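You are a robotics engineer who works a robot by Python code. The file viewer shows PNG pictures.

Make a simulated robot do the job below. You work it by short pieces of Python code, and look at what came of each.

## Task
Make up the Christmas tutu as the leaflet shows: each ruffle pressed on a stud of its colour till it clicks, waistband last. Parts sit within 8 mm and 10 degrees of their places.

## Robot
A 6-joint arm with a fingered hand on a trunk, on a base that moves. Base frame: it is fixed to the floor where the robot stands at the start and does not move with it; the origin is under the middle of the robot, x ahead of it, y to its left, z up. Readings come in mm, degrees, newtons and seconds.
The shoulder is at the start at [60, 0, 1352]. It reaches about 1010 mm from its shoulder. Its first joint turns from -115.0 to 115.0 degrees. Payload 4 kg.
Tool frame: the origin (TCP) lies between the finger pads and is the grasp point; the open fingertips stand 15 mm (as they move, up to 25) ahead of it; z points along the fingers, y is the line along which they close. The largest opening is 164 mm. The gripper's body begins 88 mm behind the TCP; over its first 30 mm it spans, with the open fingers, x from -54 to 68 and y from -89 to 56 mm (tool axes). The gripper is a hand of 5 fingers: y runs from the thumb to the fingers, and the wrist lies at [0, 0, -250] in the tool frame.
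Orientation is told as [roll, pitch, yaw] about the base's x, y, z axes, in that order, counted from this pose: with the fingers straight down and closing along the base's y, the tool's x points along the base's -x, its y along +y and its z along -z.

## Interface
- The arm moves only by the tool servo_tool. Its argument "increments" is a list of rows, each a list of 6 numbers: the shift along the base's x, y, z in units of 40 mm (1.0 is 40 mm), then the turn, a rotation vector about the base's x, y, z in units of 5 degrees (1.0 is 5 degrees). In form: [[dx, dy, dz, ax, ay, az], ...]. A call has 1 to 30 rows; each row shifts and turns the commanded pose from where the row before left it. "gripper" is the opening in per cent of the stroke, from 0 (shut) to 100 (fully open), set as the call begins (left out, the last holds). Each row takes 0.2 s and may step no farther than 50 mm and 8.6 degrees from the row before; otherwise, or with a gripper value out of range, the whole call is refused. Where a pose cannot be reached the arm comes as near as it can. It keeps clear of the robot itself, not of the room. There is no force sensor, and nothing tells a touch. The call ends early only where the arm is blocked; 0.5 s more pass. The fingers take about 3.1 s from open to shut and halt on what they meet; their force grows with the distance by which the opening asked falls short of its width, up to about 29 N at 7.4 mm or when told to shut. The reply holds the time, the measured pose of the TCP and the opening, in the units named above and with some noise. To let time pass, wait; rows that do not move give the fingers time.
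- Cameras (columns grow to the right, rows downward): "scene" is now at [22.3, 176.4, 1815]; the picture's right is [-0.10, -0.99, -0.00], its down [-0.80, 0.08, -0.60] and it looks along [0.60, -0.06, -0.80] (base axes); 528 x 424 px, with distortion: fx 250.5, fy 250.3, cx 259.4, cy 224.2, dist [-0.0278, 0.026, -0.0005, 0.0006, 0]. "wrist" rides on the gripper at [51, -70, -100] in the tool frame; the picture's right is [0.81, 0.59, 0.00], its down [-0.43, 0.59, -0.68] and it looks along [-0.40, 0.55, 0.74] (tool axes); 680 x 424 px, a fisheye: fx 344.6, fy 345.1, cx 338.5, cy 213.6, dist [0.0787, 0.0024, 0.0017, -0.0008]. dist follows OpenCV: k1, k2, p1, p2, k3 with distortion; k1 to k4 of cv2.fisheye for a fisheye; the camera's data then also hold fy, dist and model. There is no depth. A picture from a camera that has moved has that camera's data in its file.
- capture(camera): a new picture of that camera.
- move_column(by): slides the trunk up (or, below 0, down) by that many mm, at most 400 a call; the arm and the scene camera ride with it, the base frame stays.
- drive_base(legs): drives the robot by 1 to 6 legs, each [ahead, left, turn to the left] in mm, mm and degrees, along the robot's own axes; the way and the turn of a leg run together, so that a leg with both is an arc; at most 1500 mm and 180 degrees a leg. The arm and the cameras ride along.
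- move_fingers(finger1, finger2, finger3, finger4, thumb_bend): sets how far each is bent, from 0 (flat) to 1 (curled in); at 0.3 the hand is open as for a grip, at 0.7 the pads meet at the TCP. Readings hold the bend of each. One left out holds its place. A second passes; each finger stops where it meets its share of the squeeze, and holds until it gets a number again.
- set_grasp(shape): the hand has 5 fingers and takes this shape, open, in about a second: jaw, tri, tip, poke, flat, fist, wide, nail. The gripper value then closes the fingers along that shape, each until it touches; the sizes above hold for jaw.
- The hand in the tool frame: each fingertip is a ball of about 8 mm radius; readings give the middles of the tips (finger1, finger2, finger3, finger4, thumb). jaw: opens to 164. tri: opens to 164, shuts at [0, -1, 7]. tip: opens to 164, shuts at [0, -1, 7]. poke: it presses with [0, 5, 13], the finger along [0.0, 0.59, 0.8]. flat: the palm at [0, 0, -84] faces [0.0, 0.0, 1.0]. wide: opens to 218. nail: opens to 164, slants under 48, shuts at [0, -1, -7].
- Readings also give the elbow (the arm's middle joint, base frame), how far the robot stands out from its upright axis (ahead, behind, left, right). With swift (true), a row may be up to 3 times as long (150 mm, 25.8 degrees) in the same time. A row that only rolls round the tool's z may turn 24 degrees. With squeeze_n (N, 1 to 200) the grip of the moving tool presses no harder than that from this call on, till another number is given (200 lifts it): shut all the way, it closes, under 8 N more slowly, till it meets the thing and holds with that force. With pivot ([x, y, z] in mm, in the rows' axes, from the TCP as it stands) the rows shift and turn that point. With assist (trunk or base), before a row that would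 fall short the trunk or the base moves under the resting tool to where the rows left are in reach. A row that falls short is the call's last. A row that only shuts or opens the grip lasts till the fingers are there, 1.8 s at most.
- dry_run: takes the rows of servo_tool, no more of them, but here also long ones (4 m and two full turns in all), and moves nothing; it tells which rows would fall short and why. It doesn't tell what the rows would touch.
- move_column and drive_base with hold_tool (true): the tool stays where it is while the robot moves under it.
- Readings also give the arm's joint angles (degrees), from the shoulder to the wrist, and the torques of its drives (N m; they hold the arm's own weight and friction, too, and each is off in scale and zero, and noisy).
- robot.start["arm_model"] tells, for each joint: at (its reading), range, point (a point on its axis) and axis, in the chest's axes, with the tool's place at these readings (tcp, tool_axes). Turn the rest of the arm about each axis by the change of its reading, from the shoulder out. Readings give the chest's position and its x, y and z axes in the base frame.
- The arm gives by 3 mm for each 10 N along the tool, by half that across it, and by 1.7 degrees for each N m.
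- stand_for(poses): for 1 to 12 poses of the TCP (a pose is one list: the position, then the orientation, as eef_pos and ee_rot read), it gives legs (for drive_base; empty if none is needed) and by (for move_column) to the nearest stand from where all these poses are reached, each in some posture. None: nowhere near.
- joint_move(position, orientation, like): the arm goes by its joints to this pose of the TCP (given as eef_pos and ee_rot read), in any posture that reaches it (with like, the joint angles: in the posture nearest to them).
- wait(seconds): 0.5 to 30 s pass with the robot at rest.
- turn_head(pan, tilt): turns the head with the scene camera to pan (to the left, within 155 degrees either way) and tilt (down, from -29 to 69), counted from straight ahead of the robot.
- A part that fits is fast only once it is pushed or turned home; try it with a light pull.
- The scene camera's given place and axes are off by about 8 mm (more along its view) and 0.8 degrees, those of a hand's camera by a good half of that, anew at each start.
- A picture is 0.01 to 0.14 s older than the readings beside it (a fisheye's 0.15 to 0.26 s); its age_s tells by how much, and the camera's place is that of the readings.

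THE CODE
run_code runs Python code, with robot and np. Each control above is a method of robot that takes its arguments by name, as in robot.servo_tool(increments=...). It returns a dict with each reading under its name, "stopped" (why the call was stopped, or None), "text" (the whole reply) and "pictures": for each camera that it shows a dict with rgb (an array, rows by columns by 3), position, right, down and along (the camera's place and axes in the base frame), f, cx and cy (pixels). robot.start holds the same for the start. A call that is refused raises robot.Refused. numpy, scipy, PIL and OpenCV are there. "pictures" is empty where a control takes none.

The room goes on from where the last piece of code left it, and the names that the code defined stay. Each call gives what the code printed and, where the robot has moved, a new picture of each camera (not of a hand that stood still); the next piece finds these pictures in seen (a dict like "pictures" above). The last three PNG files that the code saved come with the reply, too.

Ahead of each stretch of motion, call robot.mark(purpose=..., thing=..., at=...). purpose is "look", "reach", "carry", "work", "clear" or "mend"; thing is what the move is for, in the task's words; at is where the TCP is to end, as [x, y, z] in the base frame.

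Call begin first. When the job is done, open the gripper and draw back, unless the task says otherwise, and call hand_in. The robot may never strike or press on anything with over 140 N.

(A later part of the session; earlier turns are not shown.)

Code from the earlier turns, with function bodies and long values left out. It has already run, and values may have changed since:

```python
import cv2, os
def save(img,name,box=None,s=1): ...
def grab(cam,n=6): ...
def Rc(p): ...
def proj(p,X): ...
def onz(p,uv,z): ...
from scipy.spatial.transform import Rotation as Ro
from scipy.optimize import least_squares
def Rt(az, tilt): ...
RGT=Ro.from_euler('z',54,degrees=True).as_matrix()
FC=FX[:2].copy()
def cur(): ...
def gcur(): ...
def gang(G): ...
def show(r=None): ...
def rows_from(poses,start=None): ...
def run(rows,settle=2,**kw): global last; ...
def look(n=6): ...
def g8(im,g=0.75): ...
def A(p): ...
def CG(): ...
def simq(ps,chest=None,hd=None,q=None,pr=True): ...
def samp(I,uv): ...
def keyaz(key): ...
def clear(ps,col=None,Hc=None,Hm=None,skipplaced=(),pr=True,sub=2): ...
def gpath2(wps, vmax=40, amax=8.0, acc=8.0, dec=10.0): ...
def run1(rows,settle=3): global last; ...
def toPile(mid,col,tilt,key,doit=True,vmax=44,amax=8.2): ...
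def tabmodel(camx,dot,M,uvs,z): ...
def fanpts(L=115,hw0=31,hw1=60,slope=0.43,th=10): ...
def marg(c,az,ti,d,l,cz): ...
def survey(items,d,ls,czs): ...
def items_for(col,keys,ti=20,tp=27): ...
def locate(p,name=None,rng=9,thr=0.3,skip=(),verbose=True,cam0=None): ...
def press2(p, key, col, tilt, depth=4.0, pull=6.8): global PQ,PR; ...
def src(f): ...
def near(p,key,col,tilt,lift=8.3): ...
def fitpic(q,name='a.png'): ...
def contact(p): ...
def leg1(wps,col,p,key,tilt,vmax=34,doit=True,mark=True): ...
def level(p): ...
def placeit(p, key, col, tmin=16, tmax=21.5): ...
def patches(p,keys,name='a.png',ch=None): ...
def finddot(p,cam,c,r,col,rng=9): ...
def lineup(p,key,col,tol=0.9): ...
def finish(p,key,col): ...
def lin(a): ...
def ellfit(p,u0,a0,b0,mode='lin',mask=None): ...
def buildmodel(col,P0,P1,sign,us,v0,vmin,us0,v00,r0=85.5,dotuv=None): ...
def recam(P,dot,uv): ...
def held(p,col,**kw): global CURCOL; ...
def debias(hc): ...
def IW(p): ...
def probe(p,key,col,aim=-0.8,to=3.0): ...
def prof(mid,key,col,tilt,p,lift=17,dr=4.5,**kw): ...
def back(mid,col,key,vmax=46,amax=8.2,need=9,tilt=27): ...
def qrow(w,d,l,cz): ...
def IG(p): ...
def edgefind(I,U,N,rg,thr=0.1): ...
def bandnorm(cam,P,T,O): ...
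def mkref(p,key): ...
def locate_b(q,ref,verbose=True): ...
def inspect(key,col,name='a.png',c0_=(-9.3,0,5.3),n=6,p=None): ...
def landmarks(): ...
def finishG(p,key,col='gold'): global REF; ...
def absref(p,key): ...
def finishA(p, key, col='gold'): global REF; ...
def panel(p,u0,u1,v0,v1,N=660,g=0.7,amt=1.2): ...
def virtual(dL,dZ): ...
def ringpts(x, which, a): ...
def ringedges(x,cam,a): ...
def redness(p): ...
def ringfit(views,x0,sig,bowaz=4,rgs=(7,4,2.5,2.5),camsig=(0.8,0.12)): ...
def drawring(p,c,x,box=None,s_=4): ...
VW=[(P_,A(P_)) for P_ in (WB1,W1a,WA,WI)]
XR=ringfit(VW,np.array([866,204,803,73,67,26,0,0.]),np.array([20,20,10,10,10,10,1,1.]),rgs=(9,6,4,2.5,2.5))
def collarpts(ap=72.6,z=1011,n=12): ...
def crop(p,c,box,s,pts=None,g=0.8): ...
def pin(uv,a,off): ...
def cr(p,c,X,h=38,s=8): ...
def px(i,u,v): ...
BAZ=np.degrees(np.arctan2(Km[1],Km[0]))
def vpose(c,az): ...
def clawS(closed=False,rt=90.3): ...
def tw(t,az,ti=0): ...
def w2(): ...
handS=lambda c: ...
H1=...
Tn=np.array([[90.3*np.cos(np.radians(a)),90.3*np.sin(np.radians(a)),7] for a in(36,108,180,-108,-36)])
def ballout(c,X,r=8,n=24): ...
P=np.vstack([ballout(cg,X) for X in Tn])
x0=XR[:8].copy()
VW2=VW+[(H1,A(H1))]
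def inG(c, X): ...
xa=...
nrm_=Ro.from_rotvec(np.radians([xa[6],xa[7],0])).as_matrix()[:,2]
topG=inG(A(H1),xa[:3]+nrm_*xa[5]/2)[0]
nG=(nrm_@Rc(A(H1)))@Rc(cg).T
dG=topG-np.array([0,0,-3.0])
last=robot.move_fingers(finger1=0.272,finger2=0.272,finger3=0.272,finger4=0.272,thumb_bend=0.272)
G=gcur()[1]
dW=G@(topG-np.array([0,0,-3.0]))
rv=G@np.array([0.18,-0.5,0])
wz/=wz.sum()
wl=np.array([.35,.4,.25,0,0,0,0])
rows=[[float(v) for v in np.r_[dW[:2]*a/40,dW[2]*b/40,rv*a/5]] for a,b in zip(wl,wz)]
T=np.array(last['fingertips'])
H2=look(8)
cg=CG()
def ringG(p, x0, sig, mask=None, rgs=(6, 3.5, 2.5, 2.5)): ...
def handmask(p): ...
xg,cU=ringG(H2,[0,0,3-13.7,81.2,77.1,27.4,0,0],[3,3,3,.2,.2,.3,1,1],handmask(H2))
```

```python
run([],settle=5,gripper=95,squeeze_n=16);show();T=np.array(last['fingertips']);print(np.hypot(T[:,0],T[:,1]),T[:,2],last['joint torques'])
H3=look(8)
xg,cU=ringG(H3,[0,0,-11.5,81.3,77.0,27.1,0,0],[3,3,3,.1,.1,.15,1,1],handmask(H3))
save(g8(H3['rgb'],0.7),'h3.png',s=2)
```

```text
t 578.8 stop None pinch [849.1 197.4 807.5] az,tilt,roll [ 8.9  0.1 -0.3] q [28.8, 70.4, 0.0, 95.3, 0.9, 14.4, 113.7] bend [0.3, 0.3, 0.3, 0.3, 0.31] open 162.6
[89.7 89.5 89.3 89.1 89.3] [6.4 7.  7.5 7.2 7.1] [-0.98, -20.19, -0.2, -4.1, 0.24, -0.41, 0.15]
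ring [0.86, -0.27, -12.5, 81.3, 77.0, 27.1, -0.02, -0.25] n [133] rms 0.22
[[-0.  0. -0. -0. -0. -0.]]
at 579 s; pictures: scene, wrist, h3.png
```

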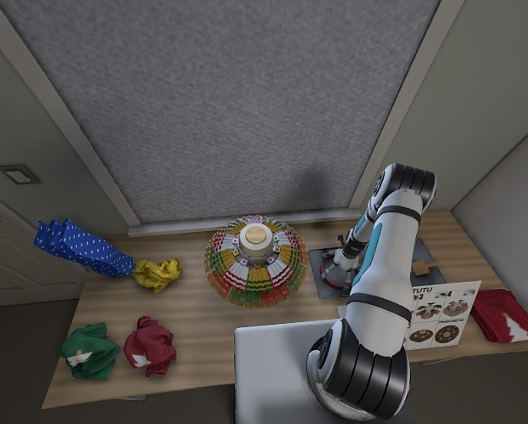

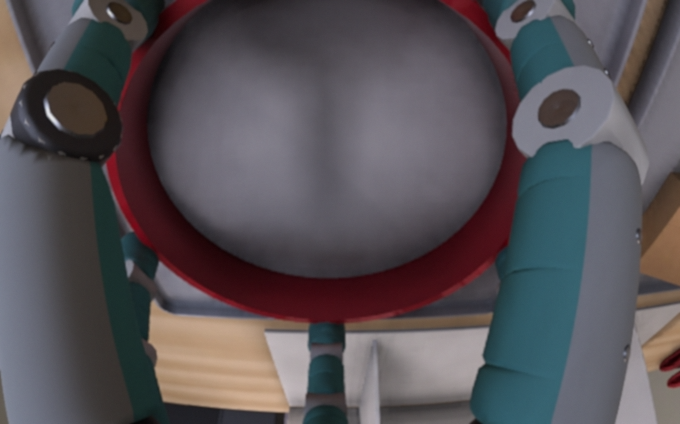

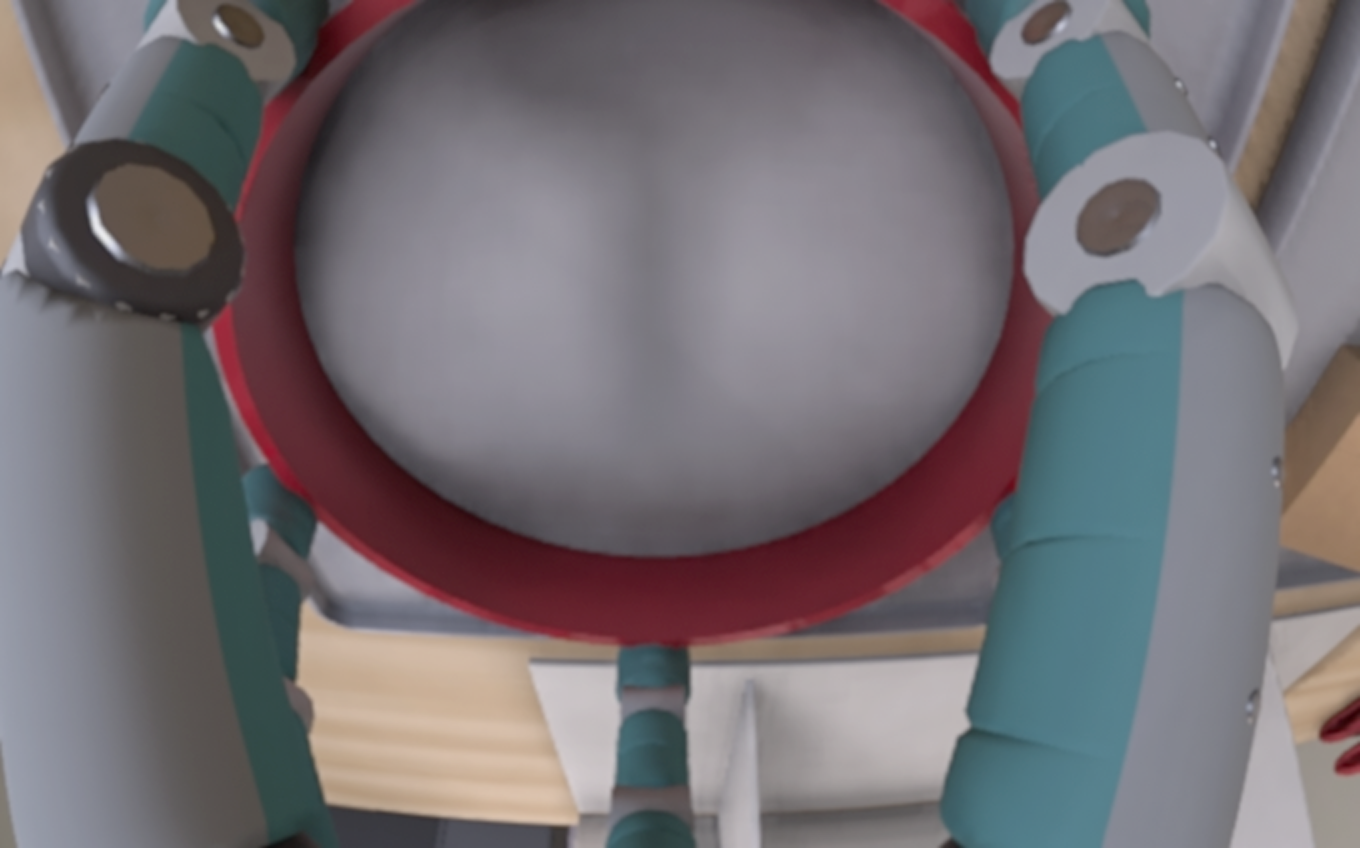

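```python
def bandS():
    S=[[79*np.cos(a),79*np.sin(a),z,3] for a in np.radians(np.arange(0,360,6)) for z in(1,12,24)]
    S+=[[91,y,z,7] for y in np.linspace(-52,52,12) for z in(-8,5,18)]
    return np.array(S)
handS=lambda c:np.vstack([clawS(rt=89.3),bandS()])
FAZ=keyaz(('U',2));print(FAZ)
def w3():
    return [tw([856,205,950],BAZ+22),tw([857,262,1065],BAZ+66),tw([858,390,1112],BAZ+120),tw([858.2,520,1112],BAZ+163),tw([FC[0],FC[1],1102],FAZ)]
robot.mark(purpose='carry',thing='waistband',at=[float(FC[0]),float(FC[1]),1015.])
run([[0,0,float(z)/40,0,0,0] for z in(3,7,11,12,7)],settle=2);show()
T=np.array(last['fingertips']);print(np.hypot(T[:,0],T[:,1]),T[:,2],last['joint torques'])
H4=look(8)
xg,cU=ringG(H4,[0.8,-0.3,-12.5,81.3,77.0,27.1,0,0],[3,3,3,.1,.1,.15,1,1],handmask(H4))
ps3=gpath2(w3(),vmax=36,amax=8.3,acc=8,dec=8);Q=simq(ps3);cl=clear(ps3)
rows=rows_from(ps3);print(np.linalg.norm(np.array(rows)[:,:3],axis=1)*40,np.linalg.norm(np.array(rows)[:,3:],axis=1)*5)
if abs(xg[2]+12.5)<2 and min(v.min() for v in cl.values())>12 and len(rows)<=29:
    run1(rows,settle=3);show();last=last
    H5=look(8);SH5=grab('scene',8)
    xg,cU=ringG(H5,xg,[3,3,3,.1,.1,.15,1,1],handmask(H5))
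    save(g8(H5['rgb'],0.8),'h5.png',s=2);save(g8(SH5['rgb'],0.8),'sh5.png',box=(180,160,400,320),s=6)
```

```text
187.4365055977384
t 580.3 stop None pinch [848.7 198.  848.3] az,tilt,roll [ 8.9  0.1 -0.3] q [28.7, 64.4, 0.0, 99.7, 0.7, 15.9, 113.9] bend [0.3, 0.3, 0.3, 0.3, 0.31] open 162.6
[89.7 89.5 89.3 89.1 89.3] [6.4 7.  7.5 7.2 7.1] [-0.66, -20.81, 0.17, -4.7, 0.17, -0.15, 0.15]
ring [0.85, -0.24, -12.66, 81.29, 77.01, 27.09, -0.01, -0.41] n [146] rms 0.32
[[ 0.  0. -0. -0. -0. -0.]]
rows 26 min [-15.8  25.7 100.3  -0.2  16.2 -19.5] max [ 28.7  63.6 118.7   0.1  38.1 113.6] end [-15.8  31.7 110.3   0.1  38.1 -19.5] margin 28.3 maxstep [3.1 4.4 2.5 0.1 2.2 7.9]
clear: hand/form 22@22.5 of 26
[ 5.6 13.5 21.4 29.  30.4 27.5 26.9 25.5 23.2 20.  18.1 19.8 21.1 21.9 22.3 22.2 22.  23.1 24.5 25.4 26.  26.1 21.5 16.3 10.1  3.8] [1.2 2.8 4.5 6.6 8.2 8.2 8.2 8.2 8.2 8.2 8.2 8.2 8.2 8.2 8.2 8.2 8.2 8.2 8.2 8.2 8.2 8.2 6.6 4.8 2.9 1.1]
t 587.0 stop None pinch [ 865.4  572.3 1093.9] az,tilt,roll [-172.3   -0.2    0.1] q [-15.6, 31.6, 0.0, 110.4, 0.3, 38.0, -20.2] bend [0.3, 0.3, 0.3, 0.31, 0.31] open 162.3
ring [1.3, -0.38, -12.61, 81.32, 76.96, 27.27, 0.02, -0.28] n [125] rms 0.37
[[-0.  0.  0.  0. -0.  0.]]
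at 587 s; pictures: scene, wrist, h5.png, sh5.png
```

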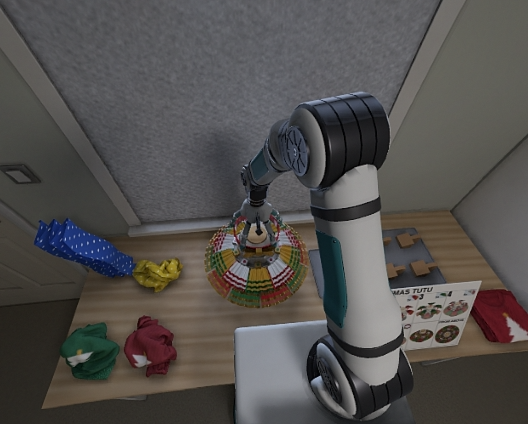

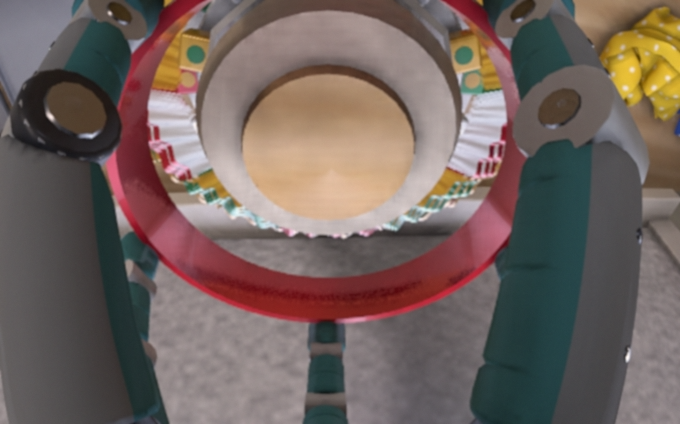

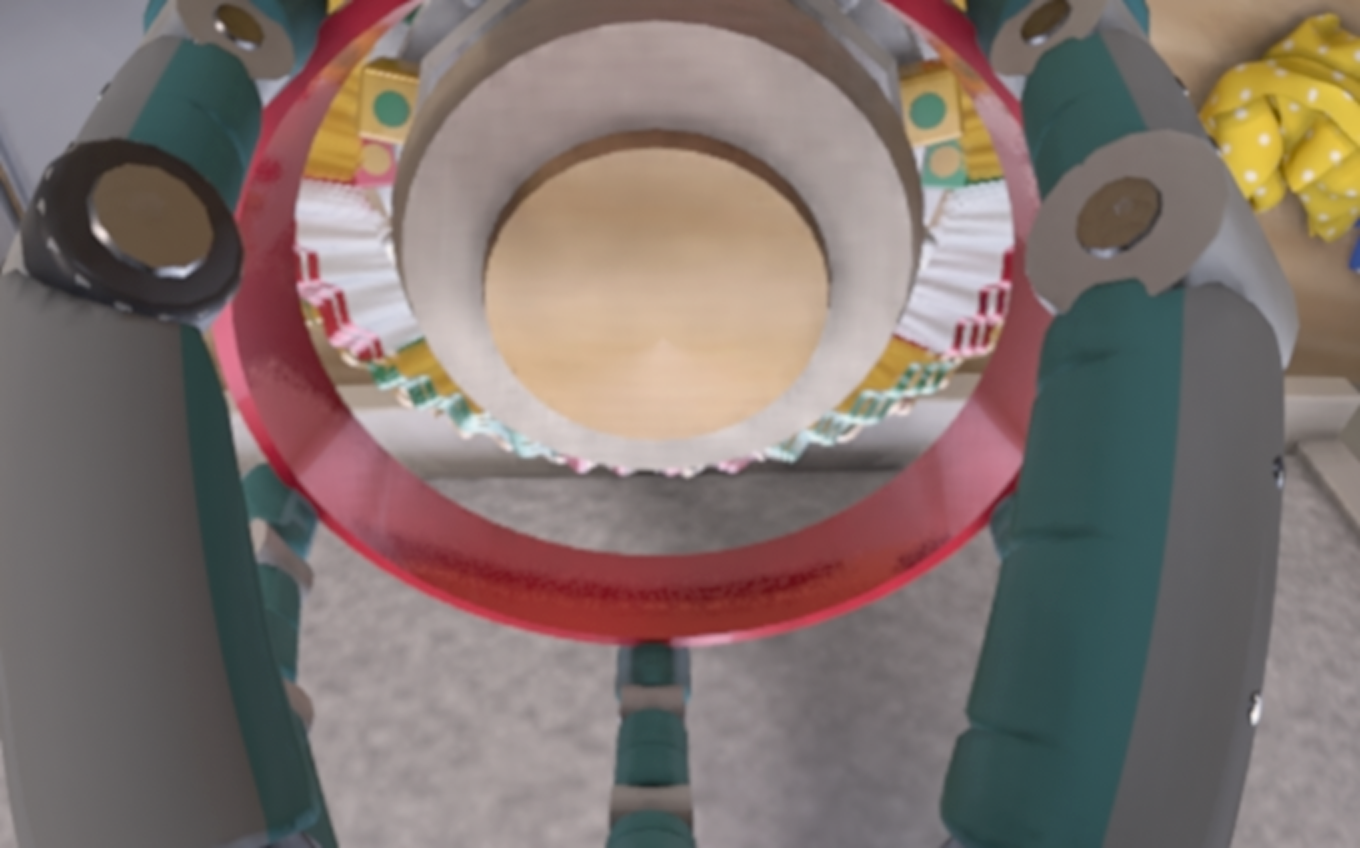

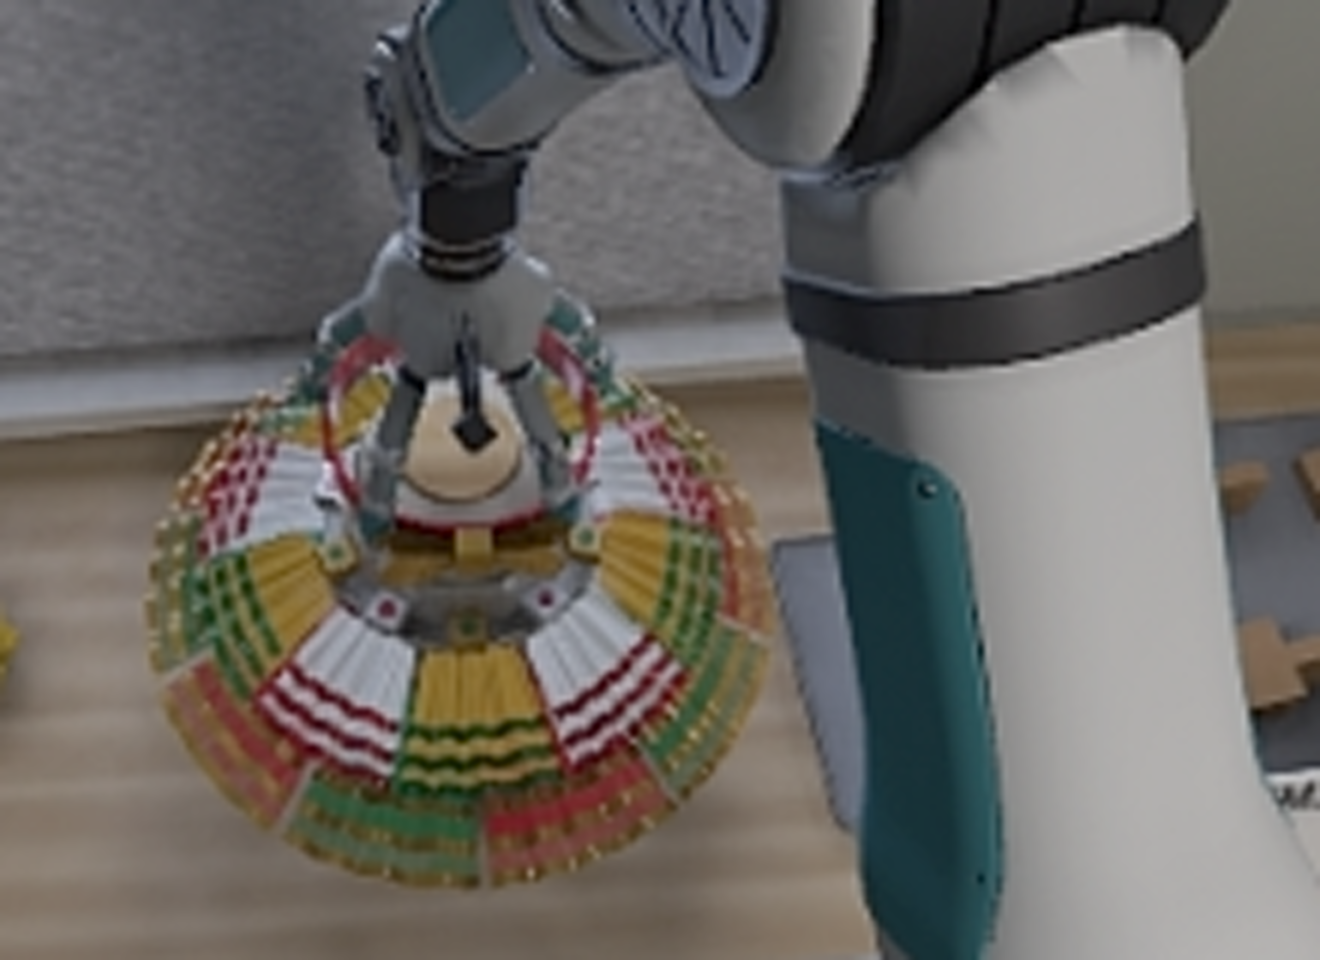

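```python
def colgrad(p):
    return cv2.GaussianBlur(np.log(p['rgb'].astype(np.float32)+12),(0,0),0.8)
def edgeC(I,U,N,rg,thr=0.04):
    s=np.arange(-rg,rg+.01,0.25);P=U[:,None]+N[:,None]*s[None,:,None]
    g=np.sqrt(sum((samp(I[...,k],P+N[:,None])-samp(I[...,k],P-N[:,None]))**2 for k in range(3)))
    k=g.argmax(1);w=np.maximum(g-0.8*g.max(1,keepdims=True),0)*(np.abs(s[None]-s[k][:,None])<2)+1e-9;off=(w*s).sum(1)/w.sum(1)
    return U+N*off[:,None],(g.max(1)>thr)&(np.abs(off)<rg-0.3)
# x: fx,fy,z of torso top,tiltx,tilty, r torso, r cap, cap height, torso height over collar
def fpts(x,w,a):
    r,z={'tt':(x[5],0),'ct':(x[6],x[7]),'cb':(x[6],0),'tb':(x[5],-x[8])}[w]
    M=Ro.from_rotvec(np.radians([x[3],x[4],0])).as_matrix()
    return x[:3]+np.c_[r*np.cos(a),r*np.sin(a),z+0*a]@M.T
def fany(x,P):
    return x[:3]+np.atleast_2d(P)@Ro.from_rotvec(np.radians([x[3],x[4],0])).as_matrix().T
def formU(p,x0,sig,arcs,rgs=(8,4,2.5,2),dots=(),pr=True):
    I=colgrad(p);x=np.array(x0,float);x0=x.copy();hm=handmask(p)
    for rg in rgs:
        obs=[]
        for w,aa in arcs:
            aa=np.radians(aa);U=proj(cU,fpts(x,w,aa));t=proj(cU,fpts(x,w,aa+.01))-U;N=np.c_[t[:,1],-t[:,0]];N/=np.linalg.norm(N,axis=1,keepdims=True)
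            E,ok=edgeC(I,U,N,rg);ok&=(U[:,1]>3)&hm(U);obs.append((w,aa[ok],E[ok],N[ok]))
        def f(x):
            r=[(x-x0)/sig]+[((proj(cU,fpts(x,w,aa))-E)*N).sum(1)/0.7 for w,aa,E,N in obs if len(aa)]
            r+=[(proj(cU,fany(x,P))[0]-uv)/0.5 for P,uv in dots]
            return np.concatenate(r)
        s=least_squares(f,x,loss='soft_l1');x=s.x
    if pr: print('form',x.round(2).tolist(),[(o[0],len(o[1])) for o in obs],'rms %.2f'%(0.7*np.sqrt(np.mean(s.fun[len(x):]**2))),[(proj(cU,fany(x,P))[0]-uv).round(1).tolist() for P,uv in dots])
    return x
def collarU(x,ap=72.6,dz=None,n=5,yaw=0):
    rv=ap/np.cos(np.radians(18));a=np.radians(yaw+18+36*np.arange(11));V=np.c_[rv*np.cos(a),rv*np.sin(a),0*a-(x[8] if dz is None else dz)]
    return fany(x,np.vstack([V[i]+(V[i+1]-V[i])*t for i in range(10) for t in np.linspace(0,1,n,endpoint=False)]))
tcp5=H5['tcp'];print(tcp5)
ARC=[('tt',np.r_[np.arange(-66,67,3.),np.arange(110,251,3.)]),('ct',np.arange(0,360,4.)),('cb',np.arange(-50,51,4.))]
xf=formU(H5,[0,-1,1055-tcp5[2],0,0,63.5,39,7,44],np.array([4,4,1.5,.3,.3,1,1,1.5,1]),ARC)
a_=np.radians(np.arange(0,360,6.))
DOT=lambda a,r=85.5,z=988-1055:[r*np.cos(np.radians(a)),r*np.sin(np.radians(a)),z]
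P=np.vstack([fpts(xf,w,a_) for w in('tt','ct')]+[fpts(xf,'tb',a_[np.cos(a_)>0.3]),collarU(xf)[np.r_[0:13,32:50]],fany(xf,[DOT(72),DOT(-72)])])
save(crop(H5,cU,np.array((160,0,500,250)),3.9,P),'f5.png')
save(np.vstack([crop(H5,cU,np.array((170,0,500,70)),4,None,g=0.7),crop(H5,cU,np.array((170,0,500,70)),4,P,g=0.7)]),'f5b.png')
```

```text
[ 859.2  571.1 1100.5]
form [-0.68, -0.91, -46.96, 0.23, 0.4, 60.78, 38.46, 10.56, 44.0] [('tt', 67), ('ct', 90), ('cb', 21)] rms 0.52 []
at 587 s; pictures: f5.png, f5b.png
```

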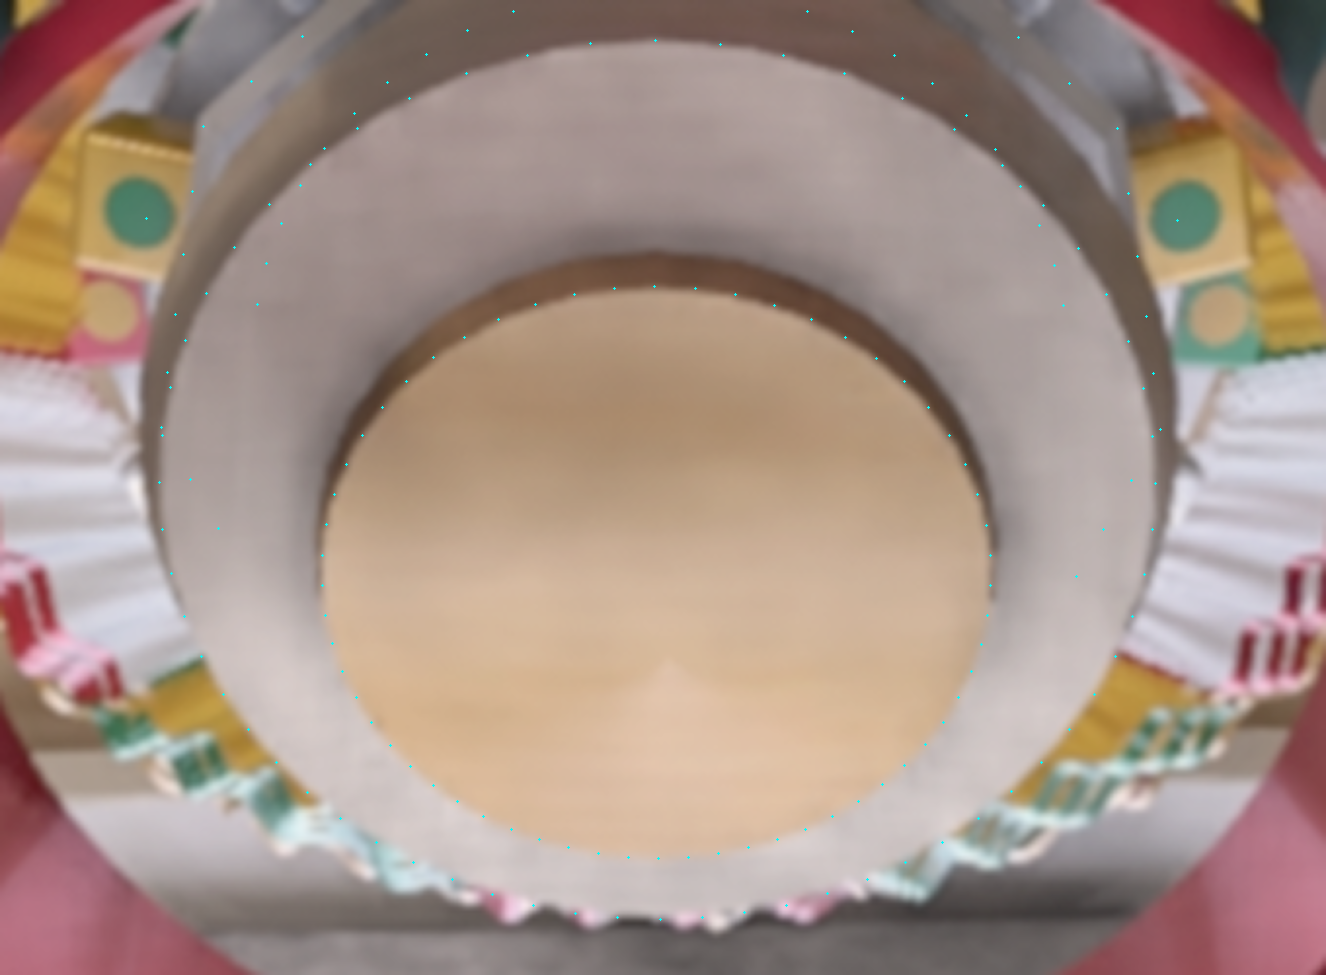

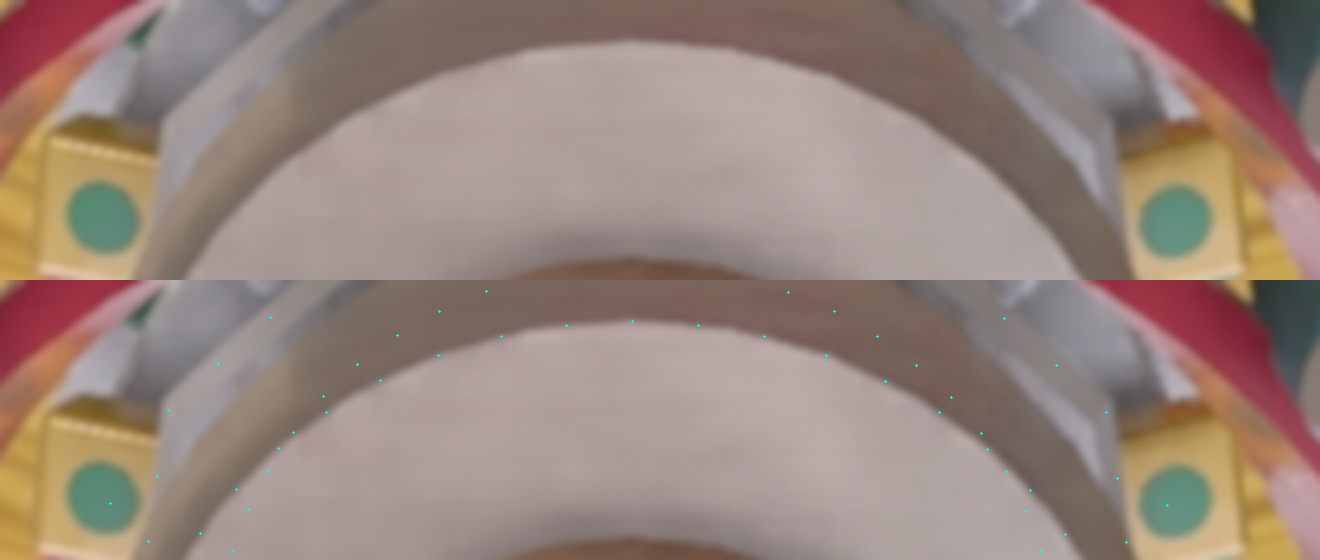

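```python
def blobc(p,uv,ch,h=11):
    a=cv2.GaussianBlur(p['rgb'].astype(np.float32),(0,0),0.6)@np.array(ch,np.float32);u,v=[int(round(t)) for t in uv]
    y0,x0=max(v-h-3,0),u-h-3;S=cv2.resize(a[y0:v+h+4,x0:u+h+4],None,fx=4,fy=4,interpolation=cv2.INTER_CUBIC)
    c=S[(v-y0)*4+2,(u-x0)*4+2];yy,xx=np.mgrid[:S.shape[0],:S.shape[1]];rr=np.hypot(xx-(u-x0)*4-2,yy-(v-y0)*4-2)/4
    bg=np.median(S[(rr>h)&(rr<h+2)]);n,L=cv2.connectedComponents((S>(c+bg)/2).astype(np.uint8));m=(L==L[(v-y0)*4+2,(u-x0)*4+2])&(rr<h+2)
    return np.array([(xx[m].mean()+.5)/4-.5+x0,(yy[m].mean()+.5)/4-.5+y0]),np.sqrt(m.sum()/np.pi)/4
dL_,rL=blobc(H5,(195.5,54),(-1,1,0));dR_,rR=blobc(H5,(463.5,55),(-1,1,0));print(dL_,rL,dR_,rR,proj(cU,fany(xf,[DOT(72),DOT(-72)])))
for zt in (-64,-65.5,-67):
    dots=[(DOT(72,z=zt),dL_),(DOT(-72,z=zt),dR_)]
    if proj(cU,fany(xf,[DOT(72)]))[0,0]>330: dots=[(DOT(-72,z=zt),dL_),(DOT(72,z=zt),dR_)]
    x_=formU(H5,[-.7,-.9,-47,0,0,61,38.5,10,44],np.array([4,4,2,.25,.25,2,2,2,1]),ARC,dots=dots)
    for zc in(-40,-42): 
        X_=[onz(cU,uv,x_[2]+zc)[0] for uv in[(210,31),(448.3,30.5)]];c_=fany(x_,[0,0,zc])[0]
        print('  collar z',zc,'centre',c_.round(2).tolist(),[(round(np.hypot(*(X-c_)[:2]),1),round(np.degrees(np.arctan2(*(X-c_)[1::-1])),1)) for X in X_])
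print(gang(gcur()[1]))
```

```text
[195.2  54.1] 8.757441875479795 [463.5  55.1] 8.797106972092251 [[197.1  55.4]
 [461.4  56. ]]
form [-0.11, -0.93, -46.11, 0.19, 0.22, 60.39, 38.24, 10.58, 44.0] [('tt', 65), ('ct', 90), ('cb', 21)] rms 0.57 [[-0.3, 2.0], [0.2, 1.5]]
  collar z -40 centre [-0.27, -0.79, -86.11] [(np.float64(76.2), np.float64(53.0)), (np.float64(76.6), np.float64(-52.7))]
  collar z -42 centre [-0.27, -0.79, -88.11] [(np.float64(76.5), np.float64(53.6)), (np.float64(76.9), np.float64(-53.2))]
form [0.47, -0.94, -45.08, 0.19, 0.28, 59.96, 37.96, 10.45, 44.0] [('tt', 67), ('ct', 90), ('cb', 21)] rms 0.54 [[-0.2, 1.0], [0.1, 0.5]]
  collar z -40 centre [0.27, -0.81, -85.08] [(np.float64(75.7), np.float64(53.1)), (np.float64(76.2), np.float64(-52.7))]
  collar z -42 centre [0.26, -0.8, -87.08] [(np.float64(76.0), np.float64(53.6)), (np.float64(76.4), np.float64(-53.3))]
form [0.9, -0.95, -44.34, 0.19, 0.4, 59.64, 37.74, 10.37, 44.0] [('tt', 67), ('ct', 90), ('cb', 21)] rms 0.52 [[0.2, 0.1], [-0.2, -0.3]]
  collar z -40 centre [0.62, -0.82, -84.34] [(np.float64(75.4), np.float64(53.1)), (np.float64(75.8), np.float64(-52.7))]
  collar z -42 centre [0.6, -0.81, -86.34] [(np.float64(75.7), np.float64(53.6)), (np.float64(76.1), np.float64(-53.3))]
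(np.float64(-172.30000389387607), np.float64(-0.1984583740495303), np.float64(0.10302498851634975))
at 587 s; pictures: none, as the robot has not moved
```

```python
FU=np.diag([1.,-1,-1])
def moveU(dxy,dz,rvU=(0,0,0),wz=(1,),wl=None,settle=3,**kw):
    Uw=gcur()[1]@FU;d=Uw@np.r_[dxy,0];d[2]=0;rv=Uw@np.array(rvU,float)
    wz=np.array(wz,float);wz/=wz.sum();wl=wz if wl is None else np.array(wl,float)/np.sum(wl)
    return run([[float(v) for v in np.r_[d[:2]*a/40,dz*b/40,rv*a/5]] for a,b in zip(wl,wz)],settle=settle,**kw)
def ringnow(p,x0): return ringG(p,np.r_[x0[:3],81.3,77.0,27.1,x0[6:8]],[3,3,3,.05,.05,.08,1,1],handmask(p))[0]
XG0=np.array([0.9,-0.3,-12.65,81.3,77.0,27.1,0,-0.38])
moveU([-0.35,-0.55],-55,rvU=(0.15,0.5,0),wz=(4,9,13,12,9,5,3),wl=(1,1,1,0,0,0,0));show();print(last['joint torques'],last['eef_pos'])
H6=look(10);xg=ringnow(H6,XG0)
save(g8(H6['rgb'],0.7),'h6.png',s=2)
save(crop(H6,cU,np.array((120,0,540,150)),3.1,None,g=0.6),'h6b.png')
```

```text
t 589.2 stop None pinch [ 864.8  572.4 1039.3] az,tilt,roll [-172.2    0.2   -0.1] q [-15.8, 38.2, 0.0, 109.7, -0.1, 31.7, -19.7] bend [0.3, 0.3, 0.3, 0.31, 0.31] open 162.3
[-0.73, -18.81, -0.86, -5.81, 0.2, -0.16, 0.09] [858.6, 571.2, 1045.9]
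ring [1.21, -0.26, -12.52, 81.3, 77.0, 27.1, -0.23, -0.21] n [58] rms 0.23
[[ 0.  0.  0.  0. -0. -0.]]
at 589 s; pictures: scene, wrist, h6.png, h6b.png
```

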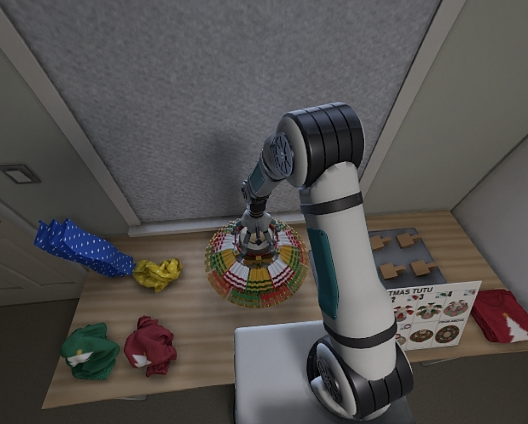

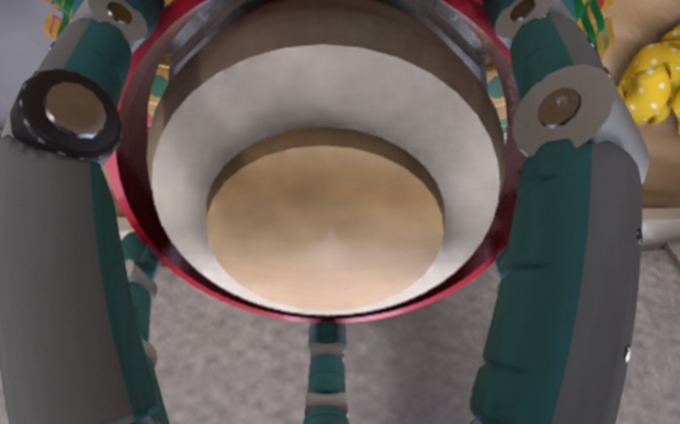

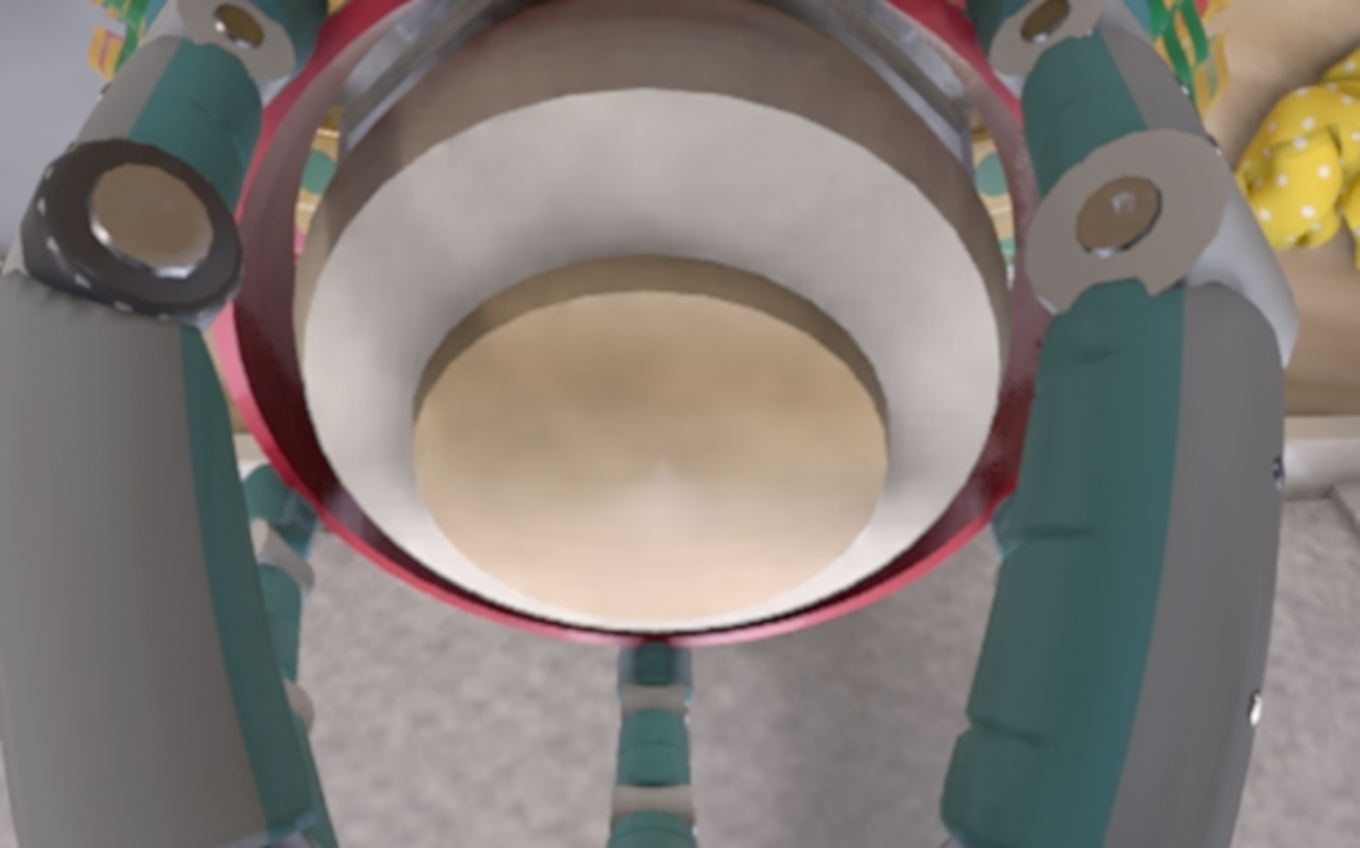

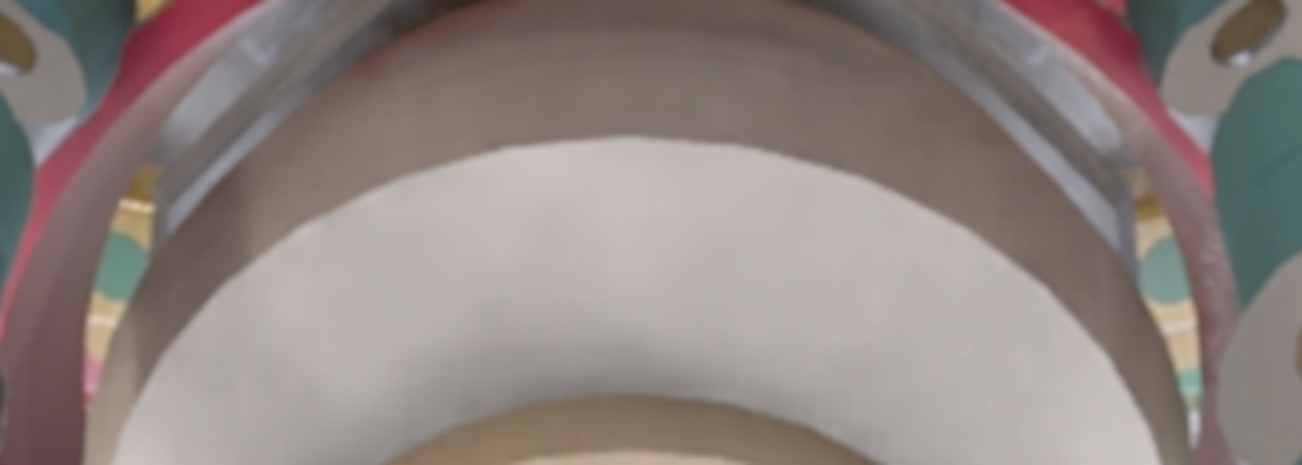

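```python
ARC6=[('tt',np.r_[np.arange(-72,73,3.),np.arange(100,150,3.),np.arange(212,262,3.)]),('ct',np.r_[np.arange(-150,151,4.)]),('cb',np.arange(-50,51,4.))]
res=[]
for R_t,R_c in[(59.6,37.75),(60.2,38.1),(60.8,38.5)]:
    sg=np.array([4,4,4,.25,.25,.01,.15,1,1])
    x5=formU(H5,[0,-.9,-45.5,0.1,0.2,R_t,R_c,10.4,42],sg,ARC,rgs=(5,3,2))
    x6=formU(H6,[0.5,-.4,9.5,0,-0.2,R_t,R_c,10.4,42],sg,ARC6,rgs=(8,4,2.5,2))
    print('  dz',round(x6[2]-x5[2],2),'centre at collar',fany(x6,[0,0,-42])[0].round(2).tolist())
    res.append(x6)
x6=res[1]
a_=np.radians(np.arange(-90,91,3.))
P=np.vstack([collarU(x6,n=6)[np.r_[0:13,42:60]],ringpts(XG0,'ib',a_)])
save(np.vstack([np.hstack([crop(H6,cU,np.array(b),6,PP,g=0.55) for b in[(140,0,250,100),(410,0,520,100)]]) for PP in(None,P)]),'h6c.png')
print(ringpts(XG0,'ib',np.radians(np.arange(0,360,90))).mean(0))
```

```text
form [0.95, -0.95, -44.27, 0.23, 0.42, 59.6, 37.71, 10.39, 42.0] [('tt', 67), ('ct', 90), ('cb', 21)] rms 0.53 []
form [1.93, -0.61, 9.88, 0.08, -0.35, 59.6, 37.62, 10.23, 42.0] [('tt', 82), ('ct', 76), ('cb', 22)] rms 0.49 []
  dz 54.15 centre at collar [2.19, -0.55, -32.12]
form [0.12, -0.93, -45.65, 0.24, 0.42, 60.2, 38.09, 10.49, 42.0] [('tt', 67), ('ct', 90), ('cb', 21)] rms 0.52 []
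form [1.11, -0.59, 9.04, 0.08, -0.35, 60.2, 38.0, 10.34, 42.0] [('tt', 82), ('ct', 76), ('cb', 22)] rms 0.49 []
  dz 54.69 centre at collar [1.37, -0.53, -32.96]
form [-0.71, -0.91, -47.03, 0.23, 0.42, 60.8, 38.47, 10.58, 42.0] [('tt', 66), ('ct', 90), ('cb', 21)] rms 0.53 []
form [0.29, -0.56, 8.2, 0.08, -0.35, 60.8, 38.38, 10.44, 42.0] [('tt', 82), ('ct', 76), ('cb', 22)] rms 0.49 []
  dz 55.23 centre at collar [0.55, -0.5, -33.8]
[  1.   -0.3 -26.2]
at 589 s; pictures: h6c.png
```

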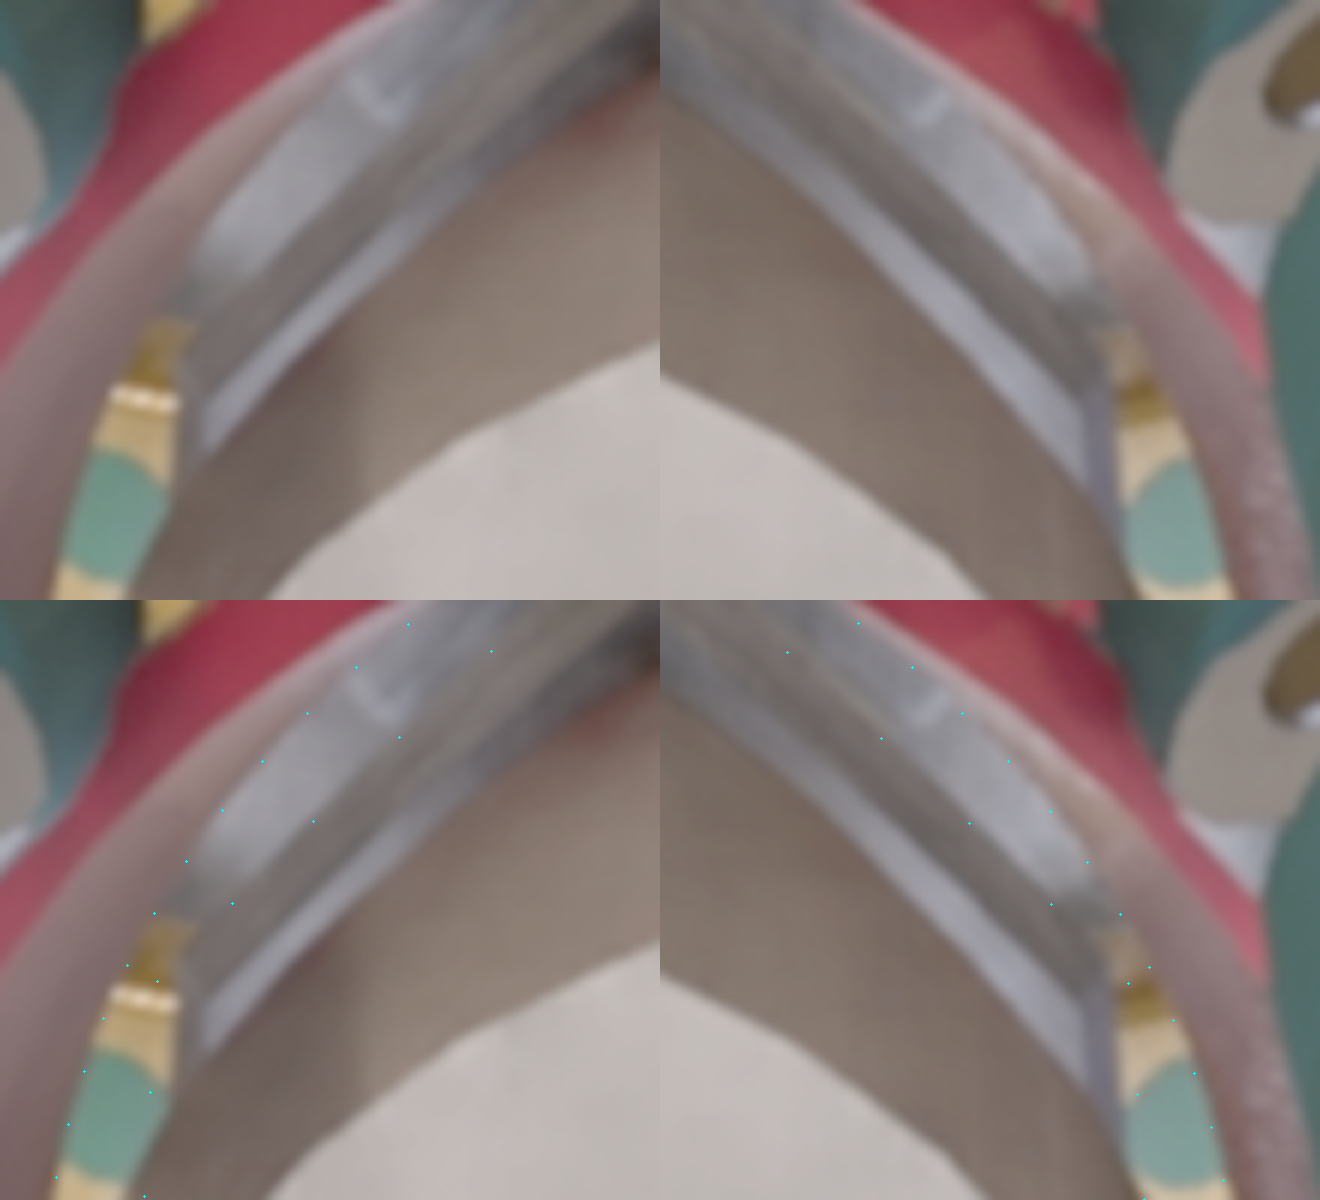

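```python
def state(x0,rg=(8,4,2.5,2),n=8,arcs=None):
    p=look(n);T=np.array(last['fingertips'])
    print('tcp',last['eef_pos'],'ang',np.round(gang(gcur()[1]),1),'tq',last['joint torques'],'tips r',np.hypot(T[:,0],T[:,1]),'z',T[:,2])
    x=formU(p,x0,np.array([4,4,4,.4,.4,.01,.01,.2,1]),arcs or ARC6,rgs=rg)
    return p,x
x6[5:7]=[60.2,38.05]
moveU([0.5,-0.2],-12,wz=(3,3.5,3,2.5),wl=(1,0,0,0))
x0=x6.copy();x0[2]+=12
H7,x7=state(x0)
save(g8(H7['rgb'],0.7),'h7.png',s=2)
save(np.hstack([crop(H7,cU,np.array(b),6,ringpts(XG0,'ib',a_),g=0.55) for b in[(130,0,240,130),(420,0,530,130)]]),'h7c.png')
```

```text
tcp [858.8, 570.7, 1032.8] ang [-172.2    0.2   -0.1] tq [-0.73, -18.48, -0.26, -6.18, 0.23, -0.19, 0.07] tips r [89.2 89.4 88.4 89.5 89.3] z [6.7 6.9 7.2 7.5 7.1]
form [0.68, -0.95, 21.71, 0.1, -0.46, 60.2, 38.05, 10.77, 42.0] [('tt', 78), ('ct', 67), ('cb', 13)] rms 0.48 []
at 591 s; pictures: scene, wrist, h7.png, h7c.png
```

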